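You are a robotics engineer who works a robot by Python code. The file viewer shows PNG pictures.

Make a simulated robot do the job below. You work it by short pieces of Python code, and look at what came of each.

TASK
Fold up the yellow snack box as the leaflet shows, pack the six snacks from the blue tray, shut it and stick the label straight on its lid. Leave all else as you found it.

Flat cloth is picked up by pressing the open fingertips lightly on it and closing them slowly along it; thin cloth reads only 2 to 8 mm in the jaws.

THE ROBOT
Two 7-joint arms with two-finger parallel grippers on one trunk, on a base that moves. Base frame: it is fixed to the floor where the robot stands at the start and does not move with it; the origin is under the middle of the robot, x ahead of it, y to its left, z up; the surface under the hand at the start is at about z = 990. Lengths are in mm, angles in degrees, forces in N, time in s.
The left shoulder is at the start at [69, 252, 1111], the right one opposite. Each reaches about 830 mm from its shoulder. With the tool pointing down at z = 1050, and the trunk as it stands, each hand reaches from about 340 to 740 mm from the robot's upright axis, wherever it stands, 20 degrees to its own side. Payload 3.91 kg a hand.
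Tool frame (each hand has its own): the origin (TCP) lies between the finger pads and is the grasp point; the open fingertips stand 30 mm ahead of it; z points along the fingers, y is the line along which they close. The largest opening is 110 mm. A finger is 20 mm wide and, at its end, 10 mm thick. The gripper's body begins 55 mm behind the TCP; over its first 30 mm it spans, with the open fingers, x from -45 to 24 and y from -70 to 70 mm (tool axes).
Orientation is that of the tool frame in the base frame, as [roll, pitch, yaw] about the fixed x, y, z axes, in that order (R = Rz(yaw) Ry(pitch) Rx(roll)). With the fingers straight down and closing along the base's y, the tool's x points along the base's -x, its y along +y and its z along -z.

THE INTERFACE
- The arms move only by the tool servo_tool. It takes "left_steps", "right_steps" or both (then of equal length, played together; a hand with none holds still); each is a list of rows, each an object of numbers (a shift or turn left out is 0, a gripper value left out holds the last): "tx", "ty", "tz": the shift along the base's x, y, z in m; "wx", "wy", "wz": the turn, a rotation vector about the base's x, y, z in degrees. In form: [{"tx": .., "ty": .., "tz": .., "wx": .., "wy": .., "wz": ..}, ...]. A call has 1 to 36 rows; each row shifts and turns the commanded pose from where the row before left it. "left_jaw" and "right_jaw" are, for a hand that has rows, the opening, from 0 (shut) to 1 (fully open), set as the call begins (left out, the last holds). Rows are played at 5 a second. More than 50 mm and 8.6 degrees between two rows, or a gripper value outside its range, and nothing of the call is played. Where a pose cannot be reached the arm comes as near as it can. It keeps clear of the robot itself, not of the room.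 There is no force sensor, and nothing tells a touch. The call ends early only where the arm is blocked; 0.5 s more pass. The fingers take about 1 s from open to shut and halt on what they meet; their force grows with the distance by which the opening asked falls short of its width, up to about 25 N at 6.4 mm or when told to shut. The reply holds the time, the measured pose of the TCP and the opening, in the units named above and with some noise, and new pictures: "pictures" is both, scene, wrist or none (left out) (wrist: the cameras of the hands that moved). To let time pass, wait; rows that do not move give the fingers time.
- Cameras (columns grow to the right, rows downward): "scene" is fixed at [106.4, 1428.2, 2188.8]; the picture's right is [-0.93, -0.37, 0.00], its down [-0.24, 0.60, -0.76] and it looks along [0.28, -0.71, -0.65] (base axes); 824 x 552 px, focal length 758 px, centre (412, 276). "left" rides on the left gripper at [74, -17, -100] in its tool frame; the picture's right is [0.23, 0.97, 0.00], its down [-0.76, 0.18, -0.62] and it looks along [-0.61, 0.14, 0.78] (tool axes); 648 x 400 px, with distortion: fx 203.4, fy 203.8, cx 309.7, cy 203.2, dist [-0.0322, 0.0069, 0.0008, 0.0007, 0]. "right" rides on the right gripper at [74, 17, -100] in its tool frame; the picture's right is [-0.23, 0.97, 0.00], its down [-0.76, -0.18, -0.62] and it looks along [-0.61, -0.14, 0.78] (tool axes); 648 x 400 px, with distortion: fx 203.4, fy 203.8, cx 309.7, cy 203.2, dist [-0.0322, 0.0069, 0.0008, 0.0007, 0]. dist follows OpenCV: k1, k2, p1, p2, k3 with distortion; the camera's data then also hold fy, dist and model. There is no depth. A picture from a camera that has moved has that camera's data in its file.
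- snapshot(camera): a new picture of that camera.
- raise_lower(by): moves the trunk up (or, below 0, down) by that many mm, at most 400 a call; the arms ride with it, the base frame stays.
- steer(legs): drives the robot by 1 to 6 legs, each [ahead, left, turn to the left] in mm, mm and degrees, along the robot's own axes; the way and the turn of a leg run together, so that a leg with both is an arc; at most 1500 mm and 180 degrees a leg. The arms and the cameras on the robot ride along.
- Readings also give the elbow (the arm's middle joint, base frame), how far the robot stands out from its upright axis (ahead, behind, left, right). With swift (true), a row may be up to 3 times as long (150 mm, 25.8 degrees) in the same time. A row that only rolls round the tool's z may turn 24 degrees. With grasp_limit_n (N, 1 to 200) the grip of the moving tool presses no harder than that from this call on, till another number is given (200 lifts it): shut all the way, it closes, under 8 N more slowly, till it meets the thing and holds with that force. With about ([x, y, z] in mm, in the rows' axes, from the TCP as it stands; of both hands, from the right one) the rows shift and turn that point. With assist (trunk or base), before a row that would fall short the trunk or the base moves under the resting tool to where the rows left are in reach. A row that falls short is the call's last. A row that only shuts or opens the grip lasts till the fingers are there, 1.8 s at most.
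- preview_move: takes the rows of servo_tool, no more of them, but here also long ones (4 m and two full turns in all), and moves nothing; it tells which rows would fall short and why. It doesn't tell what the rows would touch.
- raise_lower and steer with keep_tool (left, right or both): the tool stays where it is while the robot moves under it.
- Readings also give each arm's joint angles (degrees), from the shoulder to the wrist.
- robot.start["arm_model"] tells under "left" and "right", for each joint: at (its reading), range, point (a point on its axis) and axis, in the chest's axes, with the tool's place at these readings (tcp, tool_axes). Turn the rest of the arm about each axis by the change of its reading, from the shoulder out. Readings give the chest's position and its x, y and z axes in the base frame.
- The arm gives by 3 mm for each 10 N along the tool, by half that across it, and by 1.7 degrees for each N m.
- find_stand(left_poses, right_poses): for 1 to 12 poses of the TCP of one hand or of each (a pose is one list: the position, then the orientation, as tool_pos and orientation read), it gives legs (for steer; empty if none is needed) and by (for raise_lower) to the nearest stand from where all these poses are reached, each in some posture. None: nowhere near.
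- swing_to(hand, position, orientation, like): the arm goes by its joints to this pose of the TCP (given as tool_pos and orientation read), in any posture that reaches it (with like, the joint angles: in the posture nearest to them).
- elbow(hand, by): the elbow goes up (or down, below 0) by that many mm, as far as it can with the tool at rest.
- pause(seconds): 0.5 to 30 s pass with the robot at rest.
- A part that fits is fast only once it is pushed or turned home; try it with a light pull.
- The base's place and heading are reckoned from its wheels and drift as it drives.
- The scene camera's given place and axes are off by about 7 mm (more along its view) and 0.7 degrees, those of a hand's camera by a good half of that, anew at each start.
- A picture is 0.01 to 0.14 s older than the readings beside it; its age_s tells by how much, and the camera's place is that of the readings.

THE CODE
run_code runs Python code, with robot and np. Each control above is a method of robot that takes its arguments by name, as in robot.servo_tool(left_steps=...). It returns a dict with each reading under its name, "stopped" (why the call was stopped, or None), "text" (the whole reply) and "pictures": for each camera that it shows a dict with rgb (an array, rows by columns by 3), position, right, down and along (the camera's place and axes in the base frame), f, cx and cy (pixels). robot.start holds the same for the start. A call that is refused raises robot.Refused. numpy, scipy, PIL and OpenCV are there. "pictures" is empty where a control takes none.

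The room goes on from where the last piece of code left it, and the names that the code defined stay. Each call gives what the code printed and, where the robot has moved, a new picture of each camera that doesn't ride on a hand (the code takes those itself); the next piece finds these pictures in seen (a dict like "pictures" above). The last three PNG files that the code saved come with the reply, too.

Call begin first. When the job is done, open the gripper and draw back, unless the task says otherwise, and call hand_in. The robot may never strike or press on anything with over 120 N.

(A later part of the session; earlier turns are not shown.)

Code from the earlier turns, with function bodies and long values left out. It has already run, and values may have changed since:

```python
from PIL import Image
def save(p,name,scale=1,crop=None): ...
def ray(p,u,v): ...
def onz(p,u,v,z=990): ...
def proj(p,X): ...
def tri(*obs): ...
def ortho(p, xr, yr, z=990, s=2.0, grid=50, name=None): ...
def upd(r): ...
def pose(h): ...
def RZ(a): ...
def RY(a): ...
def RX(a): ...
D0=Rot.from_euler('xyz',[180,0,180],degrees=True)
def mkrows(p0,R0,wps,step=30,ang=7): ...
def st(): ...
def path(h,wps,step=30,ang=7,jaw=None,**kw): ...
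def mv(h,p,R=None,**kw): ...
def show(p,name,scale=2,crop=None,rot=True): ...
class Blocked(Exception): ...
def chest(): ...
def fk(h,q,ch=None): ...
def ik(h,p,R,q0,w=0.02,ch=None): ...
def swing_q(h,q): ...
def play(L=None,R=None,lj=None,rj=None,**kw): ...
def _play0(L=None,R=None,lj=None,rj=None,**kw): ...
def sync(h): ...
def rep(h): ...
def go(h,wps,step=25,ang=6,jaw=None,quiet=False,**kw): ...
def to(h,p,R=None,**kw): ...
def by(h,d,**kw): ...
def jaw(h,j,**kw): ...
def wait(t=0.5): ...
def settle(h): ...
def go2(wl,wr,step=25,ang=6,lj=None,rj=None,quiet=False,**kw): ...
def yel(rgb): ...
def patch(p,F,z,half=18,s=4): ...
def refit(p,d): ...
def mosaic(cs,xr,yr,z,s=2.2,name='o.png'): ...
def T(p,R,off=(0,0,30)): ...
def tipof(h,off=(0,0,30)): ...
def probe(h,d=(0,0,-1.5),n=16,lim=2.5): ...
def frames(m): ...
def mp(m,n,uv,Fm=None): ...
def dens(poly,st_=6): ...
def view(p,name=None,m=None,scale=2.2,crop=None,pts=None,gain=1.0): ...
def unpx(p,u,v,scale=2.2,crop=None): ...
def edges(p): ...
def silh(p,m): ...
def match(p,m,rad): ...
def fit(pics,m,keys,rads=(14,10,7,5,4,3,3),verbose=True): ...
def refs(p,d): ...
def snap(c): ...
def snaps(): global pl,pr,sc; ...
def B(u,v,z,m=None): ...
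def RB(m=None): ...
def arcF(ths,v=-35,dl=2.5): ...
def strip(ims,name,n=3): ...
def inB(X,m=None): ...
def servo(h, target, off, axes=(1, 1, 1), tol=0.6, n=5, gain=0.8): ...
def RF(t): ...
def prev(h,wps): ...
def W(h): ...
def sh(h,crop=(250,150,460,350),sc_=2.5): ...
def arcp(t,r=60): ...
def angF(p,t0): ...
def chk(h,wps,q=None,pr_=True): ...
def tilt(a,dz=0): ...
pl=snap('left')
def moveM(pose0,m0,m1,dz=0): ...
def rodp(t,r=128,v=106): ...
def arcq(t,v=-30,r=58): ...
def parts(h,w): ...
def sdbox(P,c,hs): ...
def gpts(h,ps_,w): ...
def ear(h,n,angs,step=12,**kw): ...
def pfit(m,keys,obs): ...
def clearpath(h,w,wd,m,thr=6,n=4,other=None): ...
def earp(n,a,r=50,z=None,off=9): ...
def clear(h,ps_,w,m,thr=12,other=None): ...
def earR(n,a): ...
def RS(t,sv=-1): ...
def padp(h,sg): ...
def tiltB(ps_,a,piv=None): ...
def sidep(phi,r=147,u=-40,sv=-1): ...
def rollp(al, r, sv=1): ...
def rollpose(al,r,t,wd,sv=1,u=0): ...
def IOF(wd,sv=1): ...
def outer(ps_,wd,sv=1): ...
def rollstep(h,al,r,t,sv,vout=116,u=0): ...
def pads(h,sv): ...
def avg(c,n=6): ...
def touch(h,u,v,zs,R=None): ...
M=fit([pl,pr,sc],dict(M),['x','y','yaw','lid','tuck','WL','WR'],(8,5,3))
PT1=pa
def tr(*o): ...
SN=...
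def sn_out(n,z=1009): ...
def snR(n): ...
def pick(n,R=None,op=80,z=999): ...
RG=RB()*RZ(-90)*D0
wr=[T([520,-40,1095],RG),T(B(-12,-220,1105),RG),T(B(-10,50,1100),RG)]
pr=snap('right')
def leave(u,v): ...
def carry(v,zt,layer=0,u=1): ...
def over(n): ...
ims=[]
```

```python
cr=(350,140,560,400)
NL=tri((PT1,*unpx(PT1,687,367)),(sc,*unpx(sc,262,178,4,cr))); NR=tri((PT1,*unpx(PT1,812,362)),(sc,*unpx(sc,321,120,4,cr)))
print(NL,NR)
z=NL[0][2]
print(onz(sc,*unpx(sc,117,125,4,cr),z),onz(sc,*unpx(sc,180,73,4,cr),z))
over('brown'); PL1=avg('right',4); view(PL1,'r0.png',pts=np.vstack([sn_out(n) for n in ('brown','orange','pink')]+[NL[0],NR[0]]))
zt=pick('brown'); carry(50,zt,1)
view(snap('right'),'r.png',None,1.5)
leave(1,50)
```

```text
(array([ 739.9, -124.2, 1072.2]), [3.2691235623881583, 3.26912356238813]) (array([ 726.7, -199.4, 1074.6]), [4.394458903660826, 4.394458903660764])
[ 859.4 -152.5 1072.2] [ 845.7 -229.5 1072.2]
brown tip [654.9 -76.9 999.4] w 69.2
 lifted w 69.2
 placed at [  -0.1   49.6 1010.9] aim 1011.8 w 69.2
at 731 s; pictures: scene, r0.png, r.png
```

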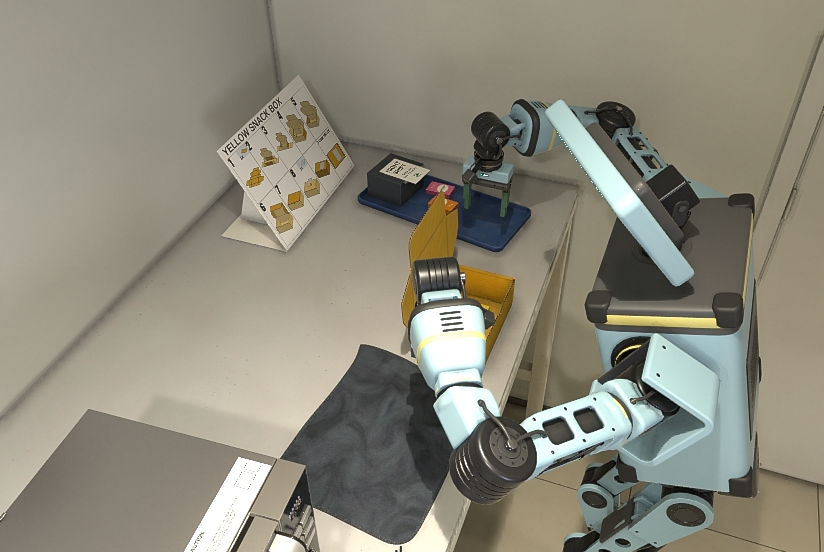

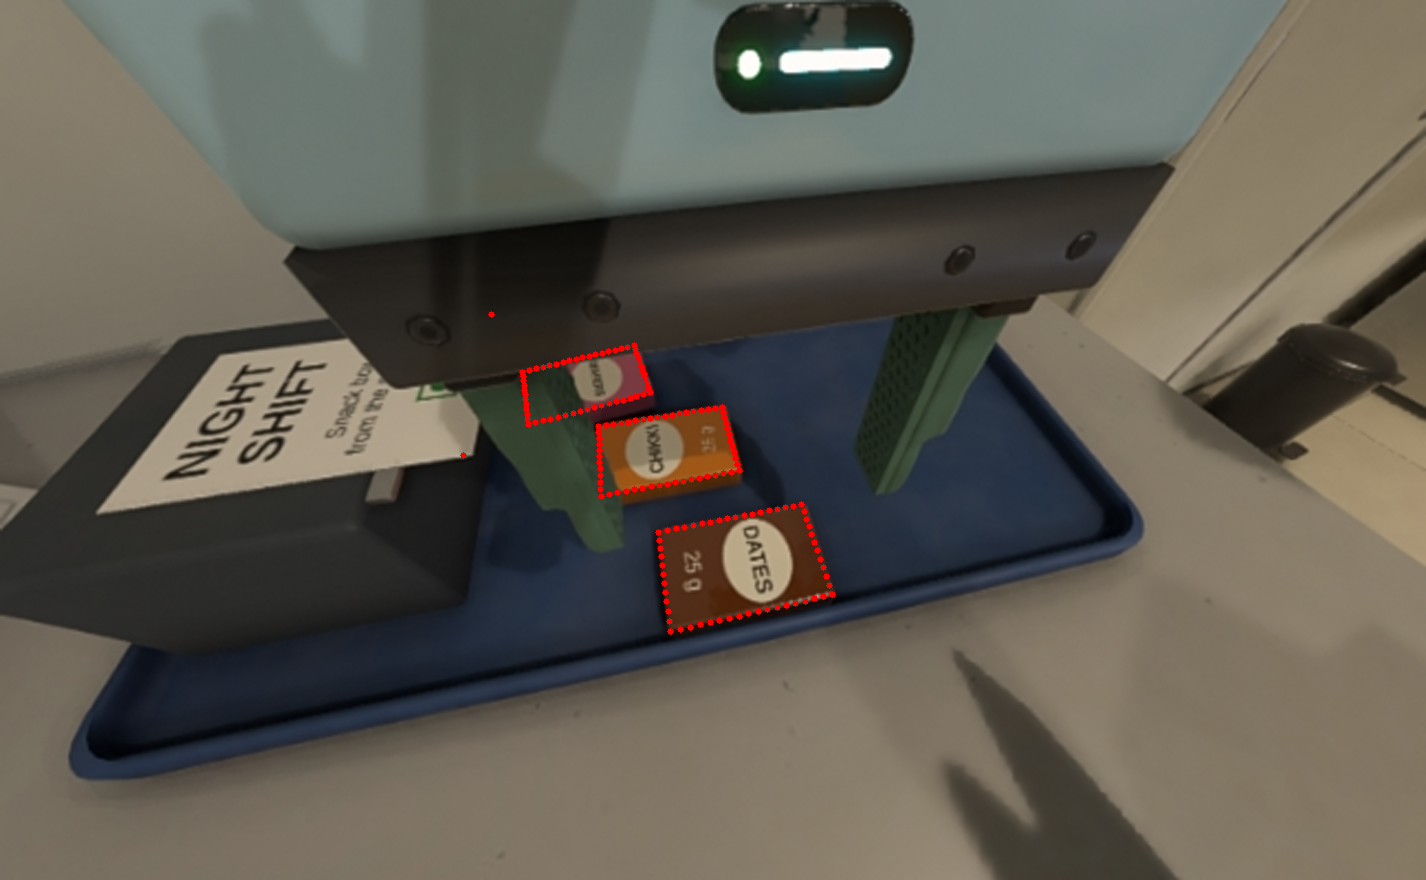

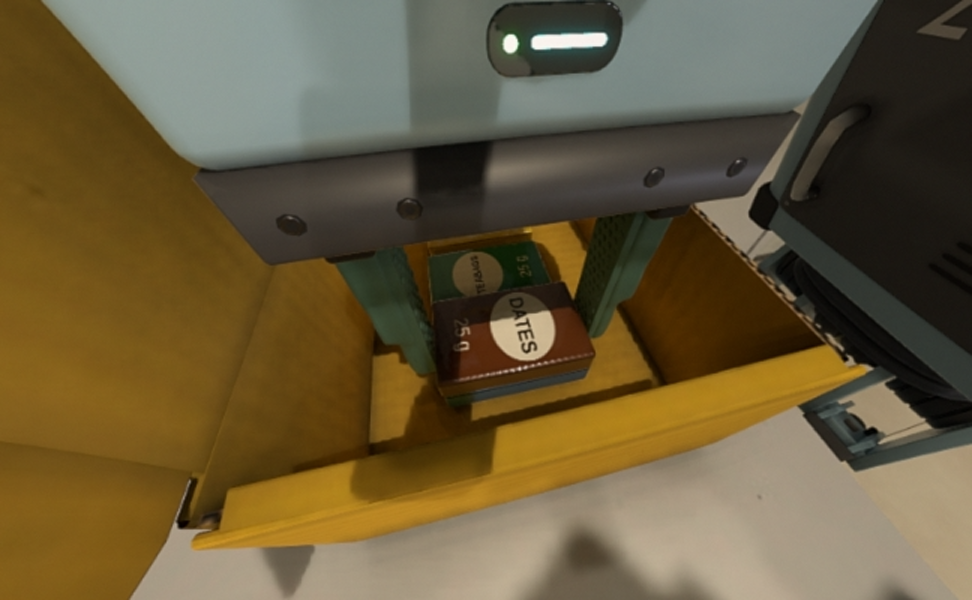

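```python
x,y,a=SN['orange']; SN['orange']=(x-1.5,y,a)
go('right',[T([640,-145,1045],snR('orange')),T([x-1.5,y,1030],snR('orange'))],step=25,jaw=77/110,quiet=True)
view(snap('right'),'r0.png',None,1.6,pts=np.vstack([sn_out(n) for n in ('orange','pink')]))
zt=pick('orange',op=77)
go('right',[T([620,-140,1040],snR('orange'))],step=25,quiet=True)
carry(0,zt,1)
view(snap('right'),'r.png',None,1.5)
leave(1,0)
x,y,a=SN['pink']; RP=RZ(a)*RY(-15)*D0
wr=[T([600,-170,1060],RZ(-40)*RY(-5)*D0),T([x-6,y,1030],RP)]
chk('right',wr+[T([x-4,y,1001],RP)])
```

```text
orange tip [ 665.8 -150.2 1000.3] w 69.0
 lifted w 69.0
 placed at [  -0.2    0.9 1011.8] aim 1012.7 w 69.0
[ 120   55  -98   74  -88   91 -122] err 0.0 elbow [ 285. -225. 1256.] wrist [ 585. -158. 1279.]
[ 113   48  -95   52  -90   75 -172] err 11.7 elbow [ 319. -196. 1233.] wrist [ 628. -203. 1241.]
[ 110   47  -96   52  -90   72 -172] err 11.8 elbow [ 321. -194. 1221.] wrist [ 629. -202. 1212.]
at 749 s; pictures: scene, r0.png, r.png
```

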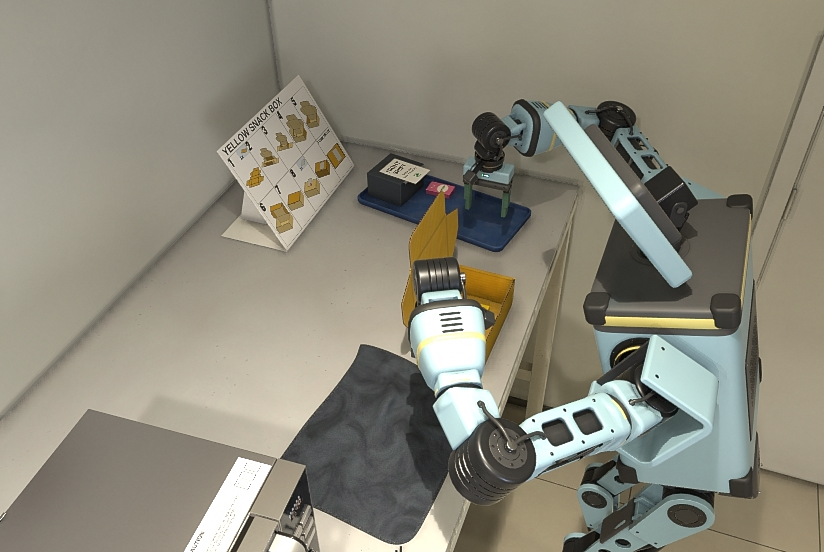

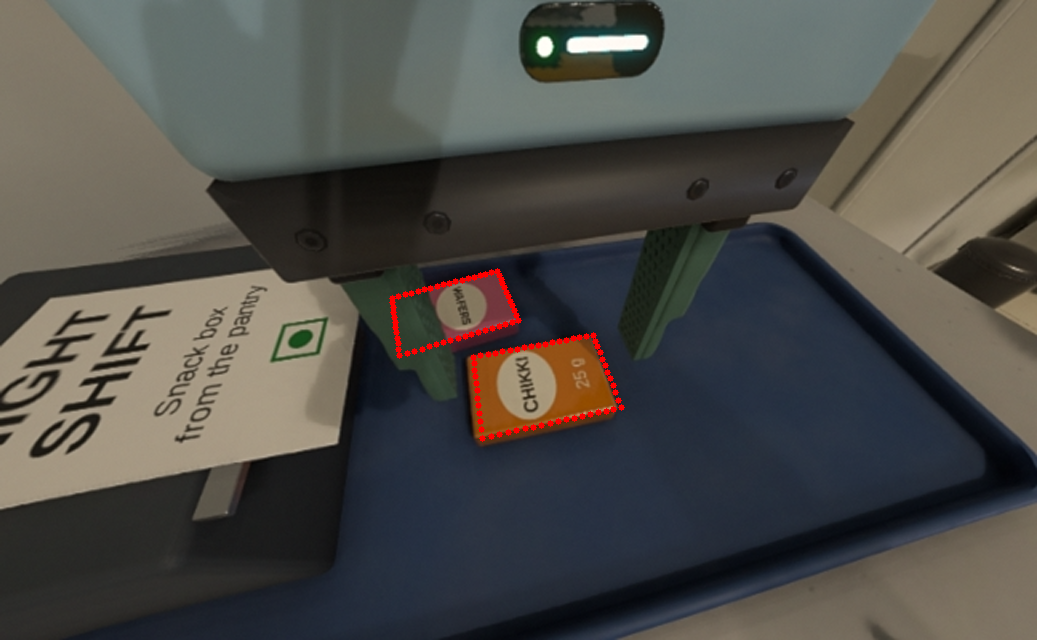

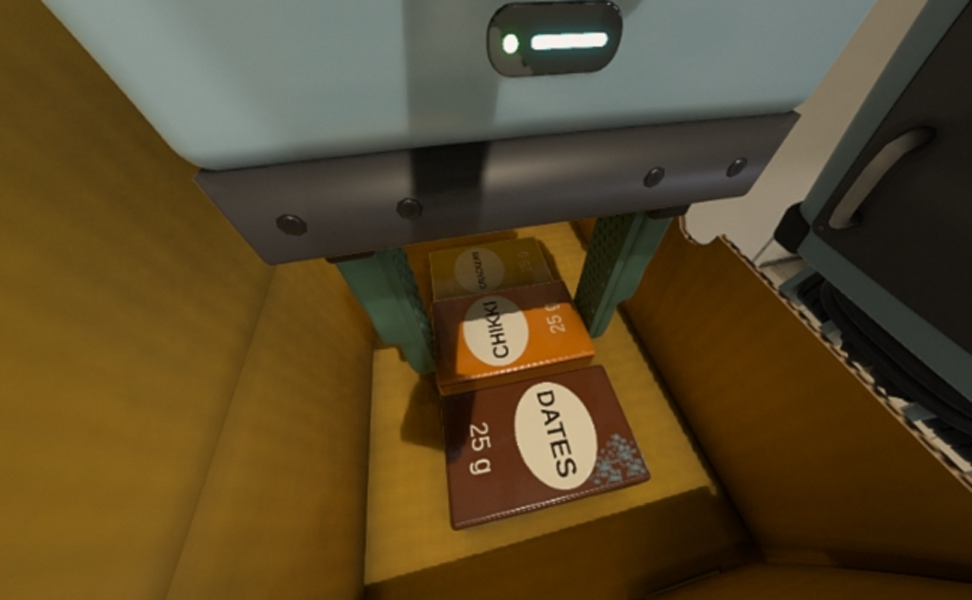

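```python
RP=RZ(-90)*D0
wr=[T([620,-170,1060],RP),T([690,-214,1025],RP)]
chk('right',wr+[T([690,-214,1006],RP)])
go('right',wr,step=25,jaw=0.12)
for z in (1012,1009,1007):
    go('right',[T([691,-214,z],RP)],step=5,quiet=True); print(z,np.round(tipof('right'),1))
view(snap('right'),'r0.png',None,1.6,pts=sn_out('pink'));
```

```text
[119  48 -99  60 -83  94 -79] err 0.0 elbow [ 314. -198. 1257.] wrist [ 620. -170. 1280.]
[ 111   27  -98   11  -83   89 -106] err 13.7 elbow [ 385.  -92. 1229.] wrist [ 671. -206. 1244.]
[ 109   27  -99   11  -82   87 -106] err 13.2 elbow [ 385.  -92. 1220.] wrist [ 672. -207. 1226.]
STOPPED None
['right hand out of reach, approached as far as the arm can: row 11 (row 11: the arm is stretched; short by 19.0 mm and 0.0 degrees)']
left [427.8, 561.9, 1199.8] [179.9, 0.2, 179.8] w 28.1 J [135.5, 59.1, -91.9, 116.1, -67.0, 103.4, -120.4] E [254.9, 805.1, 1306.6]
right [673.4, -205.1, 1065.7] [179.9, 0.1, 90.2] w 24.2 J [111.9, 26.0, -98.6, 10.2, -82.9, 92.8, -106.4] E [386.5, -90.7, 1234.4]
chest [57.4, 283.5, 1219.6] base [40.9, 281.1, -0.3] t 751.7
Traceback (most recent call last):
  File "code140", line 4, in <module>
    go('right',wr,step=25,jaw=0.12)
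    ~~^^^^^^^^^^^^^^^^^^^^^^^^^^^^^
  File "code17", line 34, in go
    play(L=rows,lj=jaw,**kw) if h=='left' else play(R=rows,rj=jaw,**kw)
                                               ~~~~^^^^^^^^^^^^^^^^^^^^
  File "code17", line 8, in play
    raise Blocked()
Blocked
at 752 s; pictures: scene
```

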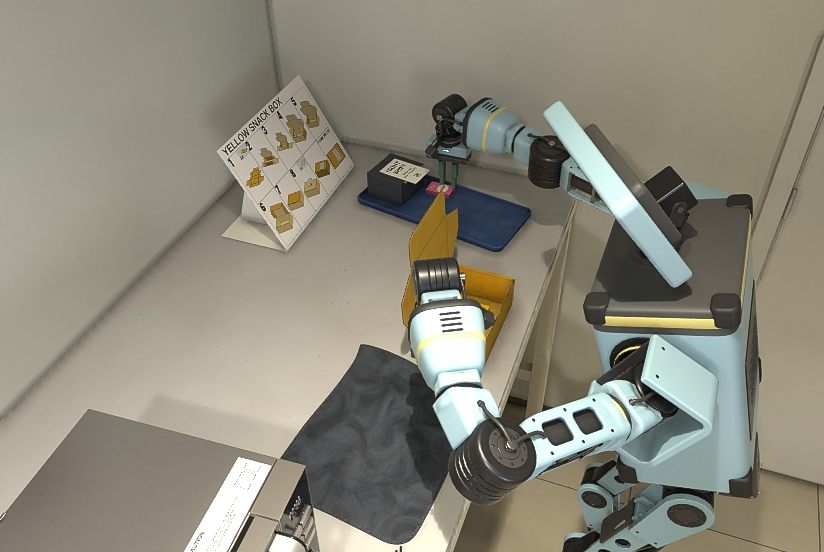

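```python
sync('right')
RP=RZ(-25)*RY(-20)*D0; EO=(10,0,30)
wr=[T([640,-185,1045],RZ(-90)*RY(-5)*D0),T([660,-200,1040],RP,EO),T([694,-213,1022],RP,EO)]
chk('right',wr+[T([694,-213,1006],RP,EO)])
print(prev('right',wr))
```

```text
[ 112   20 -101    2  -86  100 -109] err 27.2 elbow [ 397.  -55. 1237.] wrist [ 678. -179. 1265.]
[ 116   53  -98   68  -98   75 -139] err 0.0 elbow [ 295. -218. 1243.] wrist [ 600. -172. 1250.]
[ 113   46  -98   53  -95   72 -147] err 0.0 elbow [ 326. -189. 1233.] wrist [ 634. -185. 1232.]
[ 111   46  -98   53  -96   71 -147] err 0.0 elbow [ 326. -189. 1226.] wrist [ 634. -185. 1216.]
every row is in reach
None
at 752 s; pictures: scene
```

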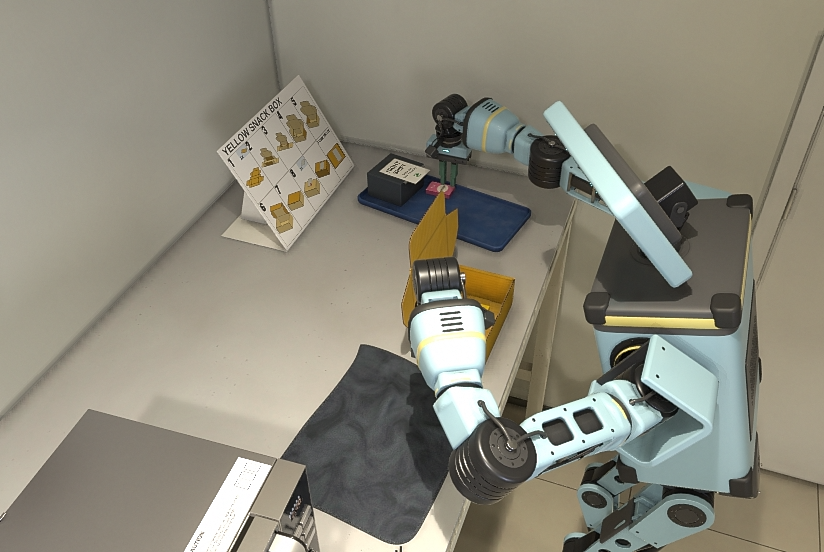

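```python
go('right',wr,step=20,jaw=0.1)
for z in (1013,1010,1008,1006):
    go('right',[T([695,-213,z],RP,EO)],step=5,quiet=True); print(z,np.round(tipof('right',EO),1))
view(snap('right'),'r0.png',None,1.6,pts=sn_out('pink'));
```

```text
right at [ 692.3 -210.3 1050.1] err [-0.9  2.3 -3.5] rot [ 0.3 -0.  -0.2] w 11.5 J [ 113   46 -100   54  -94   71 -146]
1013 [ 694.1 -210.8 1012.1]
1010 [ 693.6 -211.4 1008.2]
1008 [ 693.7 -211.3 1008.1]
1006 [ 693.7 -211.3 1008. ]
at 759 s; pictures: scene, r0.png
```

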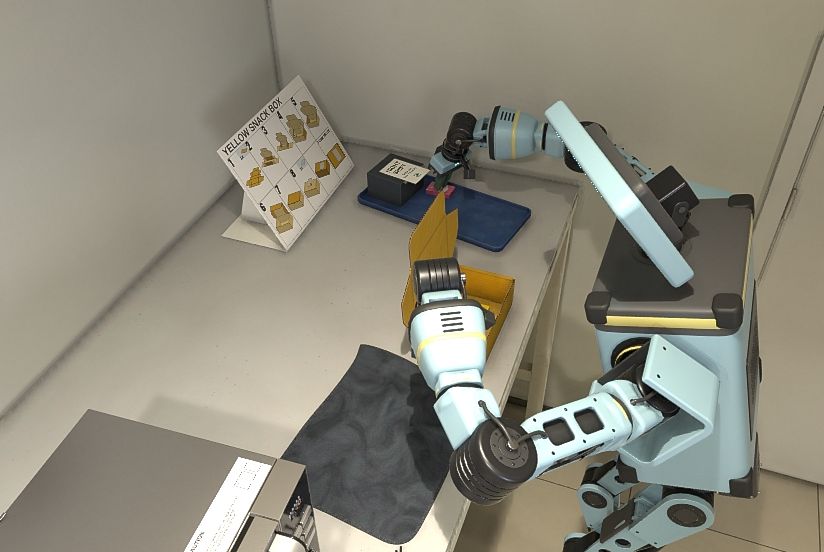

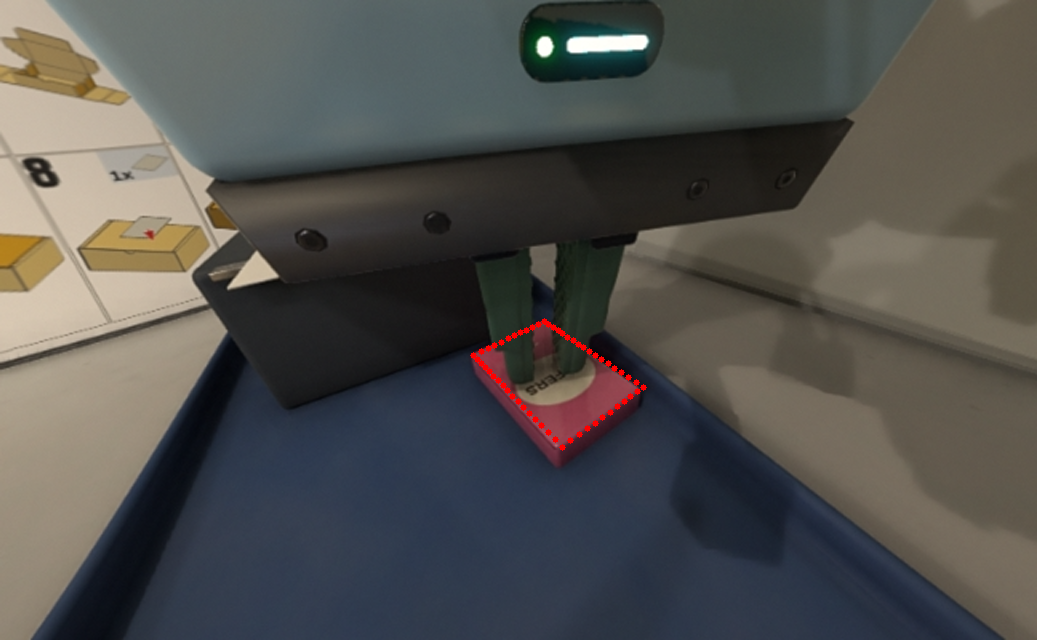

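```python
go('right',[T([675,-197,1006],RP,EO),T([630,-165,1006],RP,EO)],step=8)
print(np.round(tipof('right',EO),1))
go('right',[T([630,-165,1040],RP,EO),T([630,-165,1060],RZ(-90)*D0)],step=20,ang=8,quiet=True)
jaw('right',80/110)
pr=avg('right',3); SN['pink']=(636,-167,-0.8)
view(pr,'r0.png',None,1.6,pts=sn_out('pink')); ortho(pr,(560,760),(-260,-80),1008.5,4,20,name='o.png');
```

```text
right at [ 628.2 -163.1 1036.3] err [-1.   1.5 -1.3] rot [ 0.2 -0.2 -0.3] w 11.5 J [ 116   57 -104   82 -100   72 -127]
[ 629.1 -163.4 1004.7]
at 765 s; pictures: scene, r0.png, o.png
```

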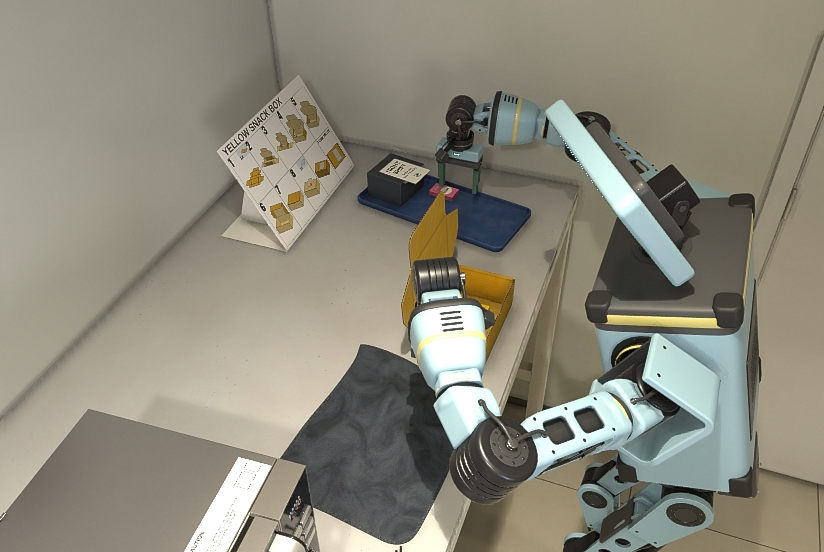

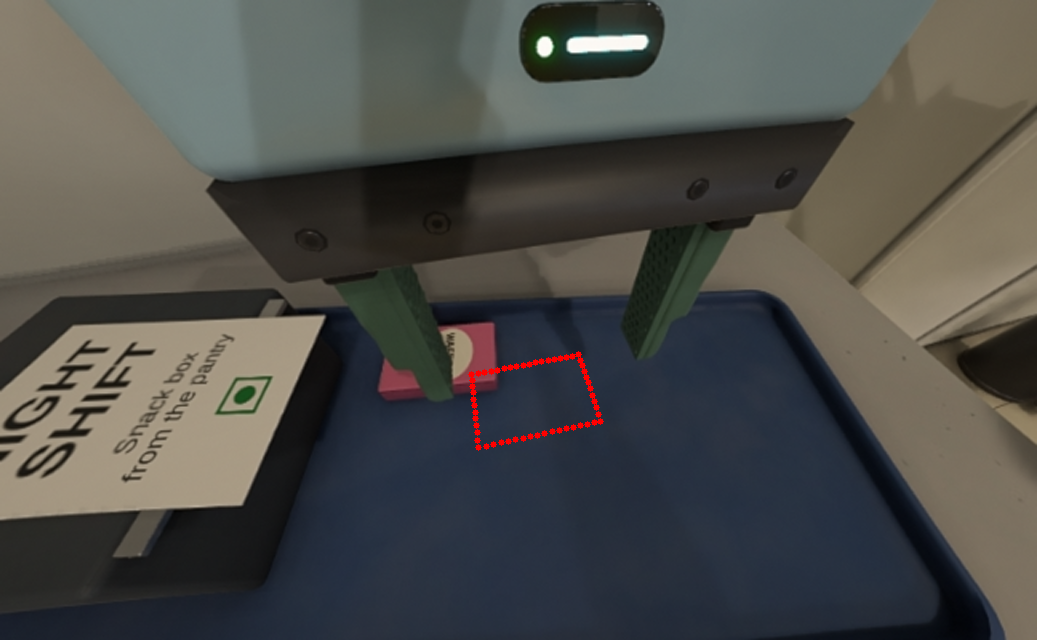

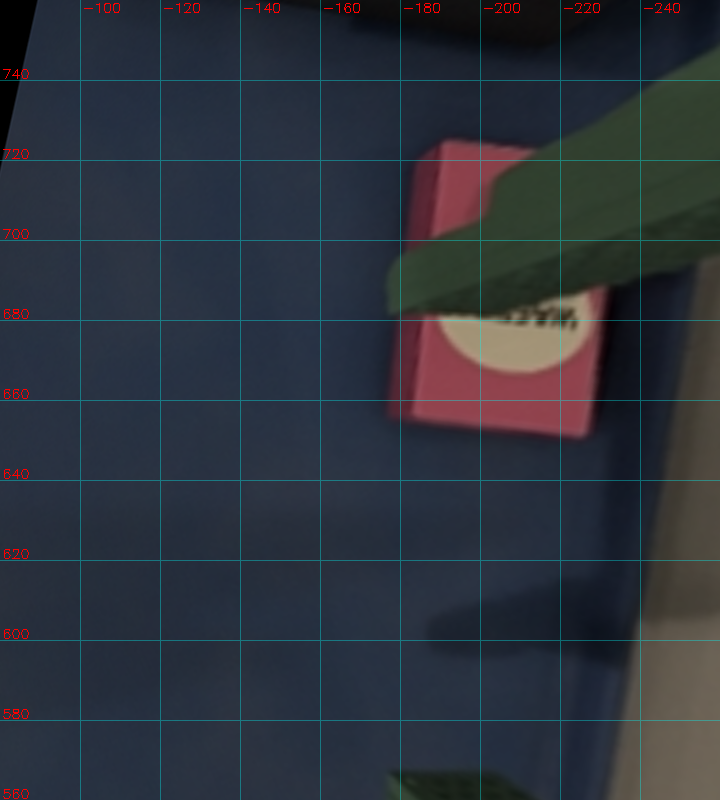

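```python
SN['pink']=(688,-208.6,-6.5)
RP=RZ(-7.5)*RY(-22)*D0
wr=[T([650,-185,1050],RZ(-30)*RY(-15)*D0),T([688,-208,1018],RP,EO)]
chk('right',wr+[T([688,-208,1000],RP,EO)])
go('right',wr,step=20,ang=8,jaw=49/110)
print(np.round(tipof('right',EO),1))
pr=avg('right',3)
view(pr,'r0.png',None,3.5,(220,130,480,330),pts=sn_out('pink',1008.5)); ortho(pr,(630,760),(-270,-160),1008.5,6,10,name='o.png');
```

```text
[ 118   52 -101   70  -94   80 -132] err 0.0 elbow [ 298. -216. 1256.] wrist [ 601. -156. 1263.]
[ 112   51  -98   59  -91   67 -163] err 0.0 elbow [ 307. -210. 1234.] wrist [ 615. -198. 1226.]
[ 110   51  -98   59  -91   65 -163] err 0.0 elbow [ 308. -209. 1227.] wrist [ 615. -198. 1208.]
right at [ 686.2 -206.  1046. ] err [ 0.1  1.7 -3.6] rot [ 0.1  0.1 -0.4] w 49.6 J [ 112   50  -98   58  -91   66 -163]
[ 688.1 -206.2 1014.4]
at 768 s; pictures: scene, r0.png, o.png
```

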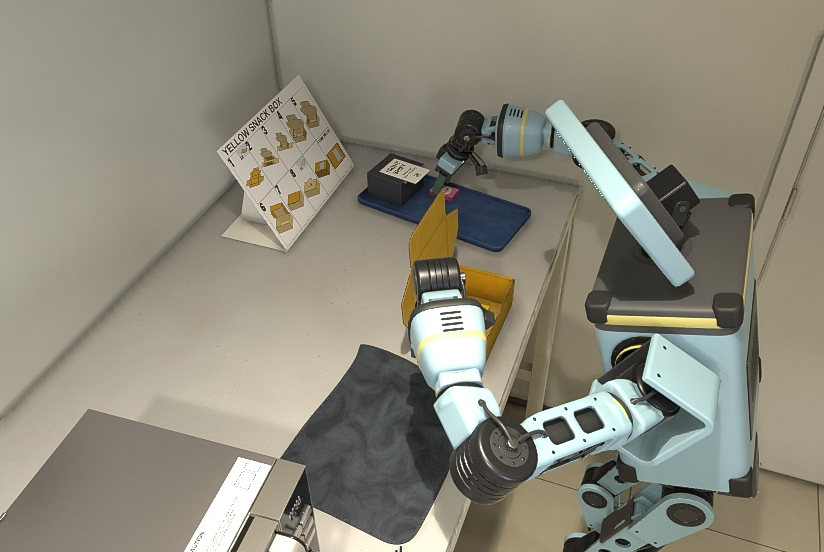

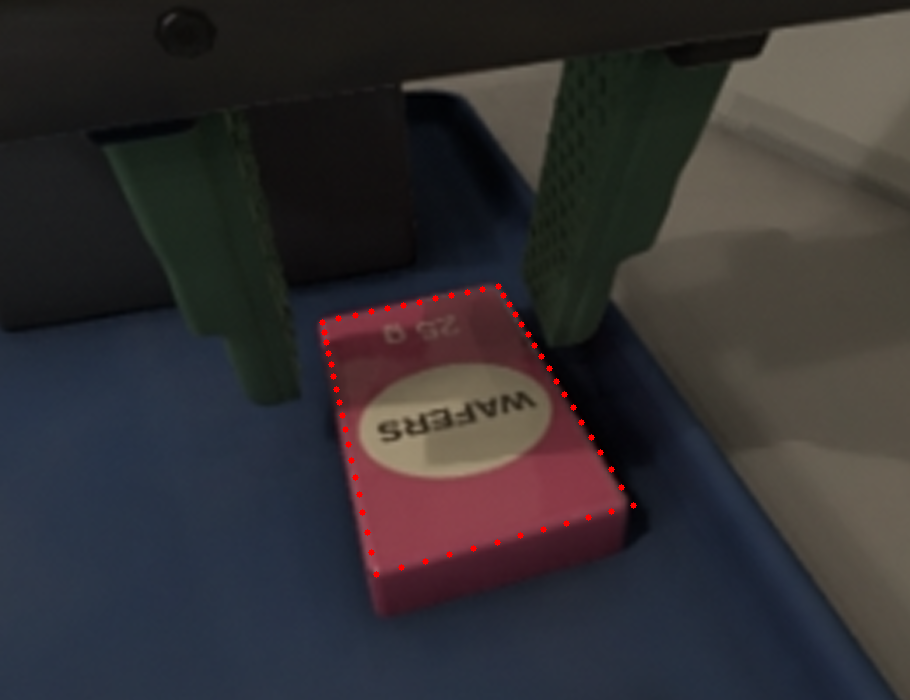

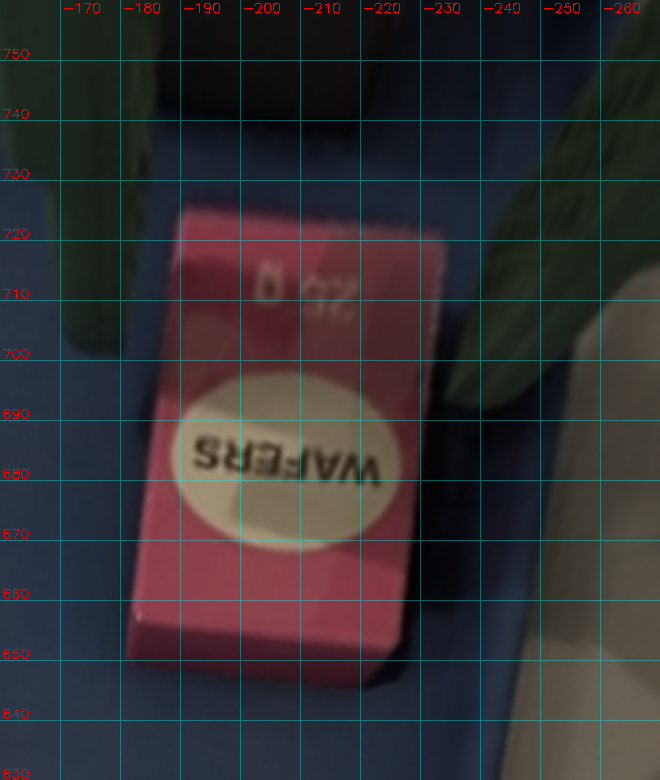

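```python
for z in (1012,1008,1005,1003):
    go('right',[T([688,-209,z],RP,EO)],step=5,quiet=True); t=tipof('right',EO); print(z,np.round(t,1))
    if t[2]<1001.5: break
jaw('right',0,grasp_limit_n=12); print(W('right'))
zg=tipof('right',EO)[2]
by('right',[0,0,14],step=6,quiet=True)
go('right',[T([640,-175,1022],RP,EO),T([600,-140,1018],RP,EO)],step=15,quiet=True); print(W('right'),np.round(tipof('right',EO),1),zg)
view(snap('right'),'r0.png',None,1.6);
```

```text
1012 [ 688.1 -207.7 1007.8]
1008 [ 687.9 -206.9 1004. ]
1005 [ 688.  -206.5 1001.2]
44.4
44.4 [ 601.3 -138.8 1014. ] 1001.2350345572743
at 774 s; pictures: scene, r0.png
```

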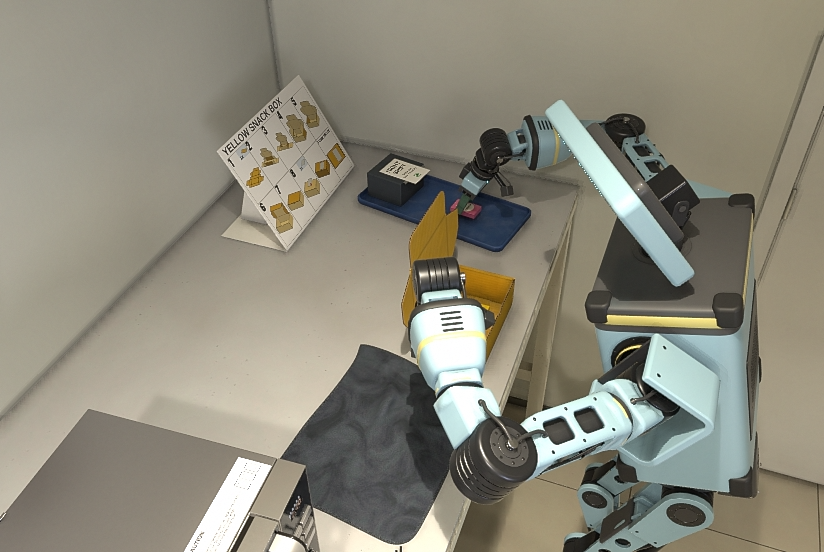

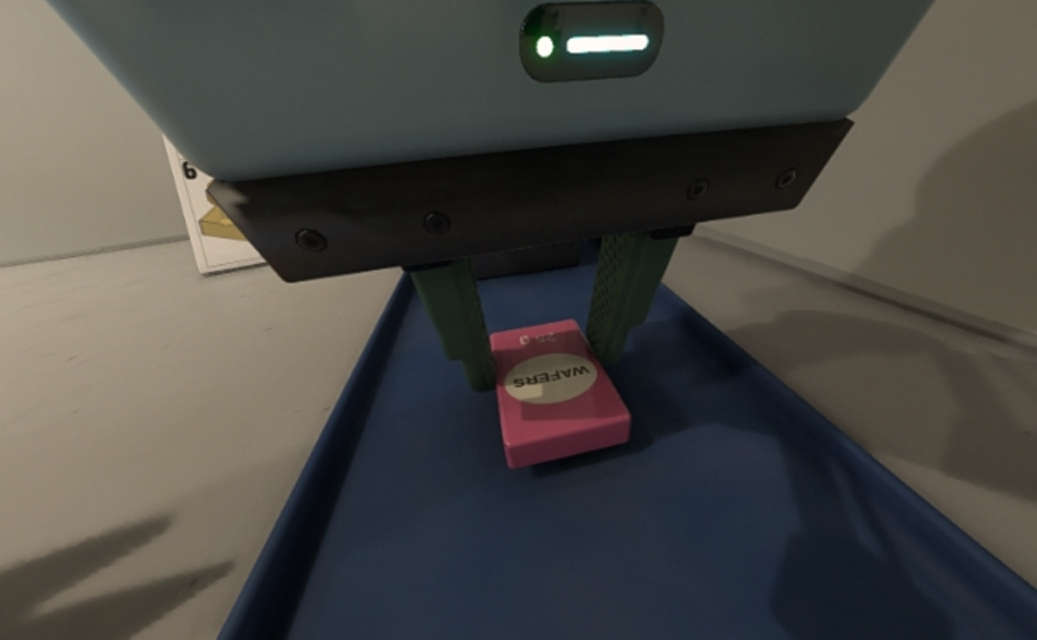

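```python
for z in (1009,1005,1003):
    go('right',[T([600,-140,z],RP,EO)],step=5,quiet=True); t=tipof('right',EO); print(z,np.round(t,1))
    if t[2]<1001.4: break
jaw('right',60/110)
go('right',[T([600,-140,1040],RP,EO)],step=15,quiet=True)
SN['pink']=(t[0],t[1],-7.5); x,y,a=SN['pink']
go('right',[T([x,y,1045],snR('pink'))],step=25,ang=8,jaw=80/110,quiet=True)
view(snap('right'),'r0.png',None,1.6,pts=sn_out('pink',1008.5));
```

```text
1009 [ 600.6 -138.4 1005.3]
1005 [ 599.4 -138.  1002.8]
1003 [ 599.3 -136.8 1001.4]
at 780 s; pictures: scene, r0.png
```

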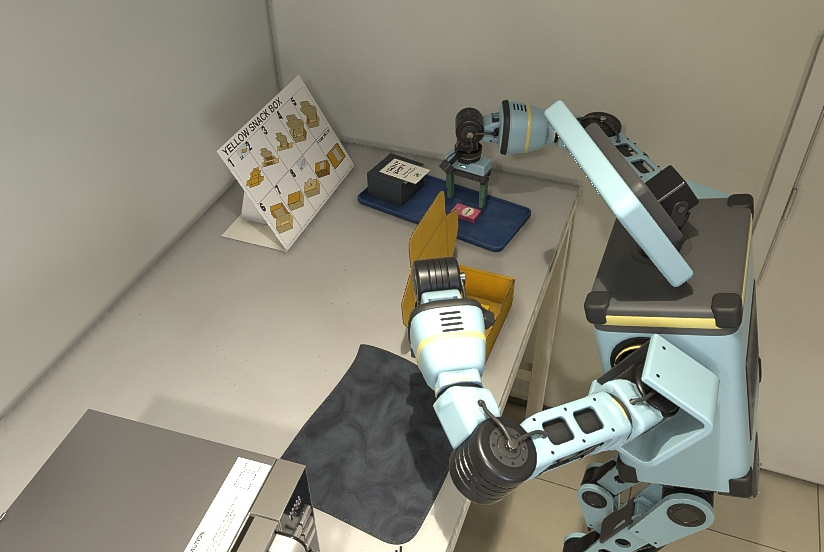

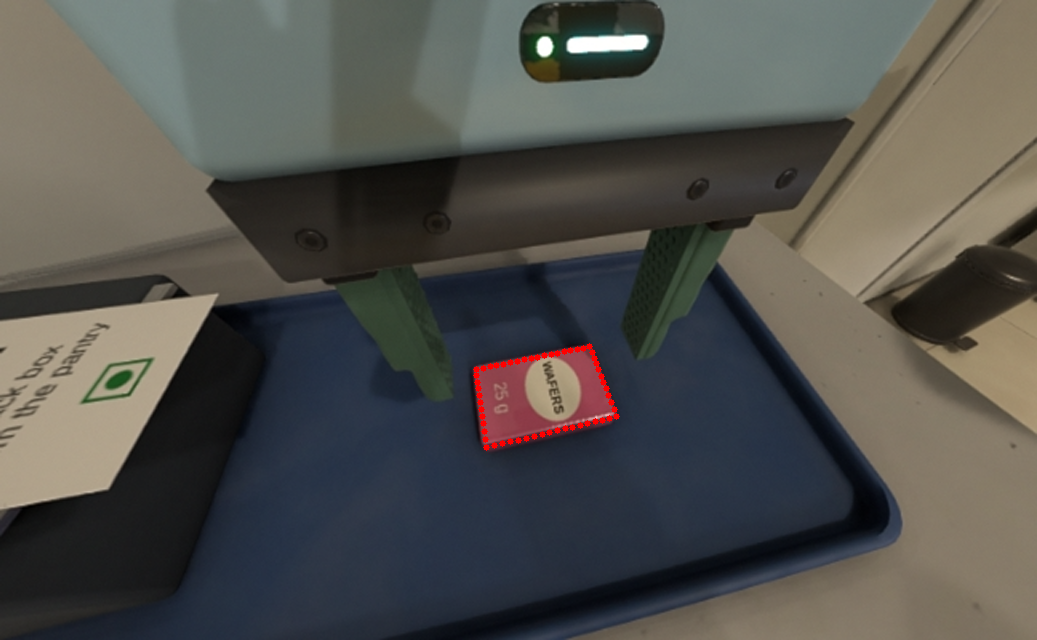

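```python
PL2=avg('right',3)
zt=pick('pink'); carry(-50,zt,1)
jaw('right',80/110,grasp_limit_n=200)
go('right',[T(B(1,-50,1040),RG),T(B(-8,-50,1100),RG),T(B(-40,-130,1130),RB()*RZ(-40)*D0),T(B(-50,-170,1150),RB()*RY(-15)*D0)],step=30,ang=8,quiet=True)
go('left',[T(B(-50,200,1150),RB()*RY(-15)*D0)],step=30,quiet=True)
snaps()
M=fit([pl,pr,sc],dict(M,WR=0,WL=4),['x','y','yaw','B','lid','tuck','WL','WR'],(10,7,5,3))
view(pr,'r.png',M); view(pl,'l.png',M); view(sc,'c.png',M,4,(350,140,560,400));
```

```text
pink tip [ 600.  -136.2  996.8] w 69.3
 lifted w 69.3
 placed at [   0.2  -49.  1008.9] aim 1009.2 w 69.3
{'x': 466.5, 'y': 262.3, 'yaw': 0.3, 'z': 993, 'F': 90, 'B': 84.5, 'lid': 2.7, 'WL': 7.2, 'pitch': 0, 'roll': 0, 'SL': 90, 'FL': 91, 'FR': 90, 'BL': 86, 'BR': 90, 'SR': 90, 'PR': 90, 'IR': 90, 'PL': 90, 'IL': 90, 'tuck': 1.1, 'WR': 1.5} res 0.96 {'base': 199, 'F': 85, 'B': 50, 'BL': 55, 'SL': 135, 'WL': 109, 'BR': 10, 'SR': 114, 'PR': 38, 'WR': 99, 'PL': 38, 'FR': 1, 'lid': 7, 'tuck': 102}
at 795 s; pictures: scene, r.png, l.png, c.png
```

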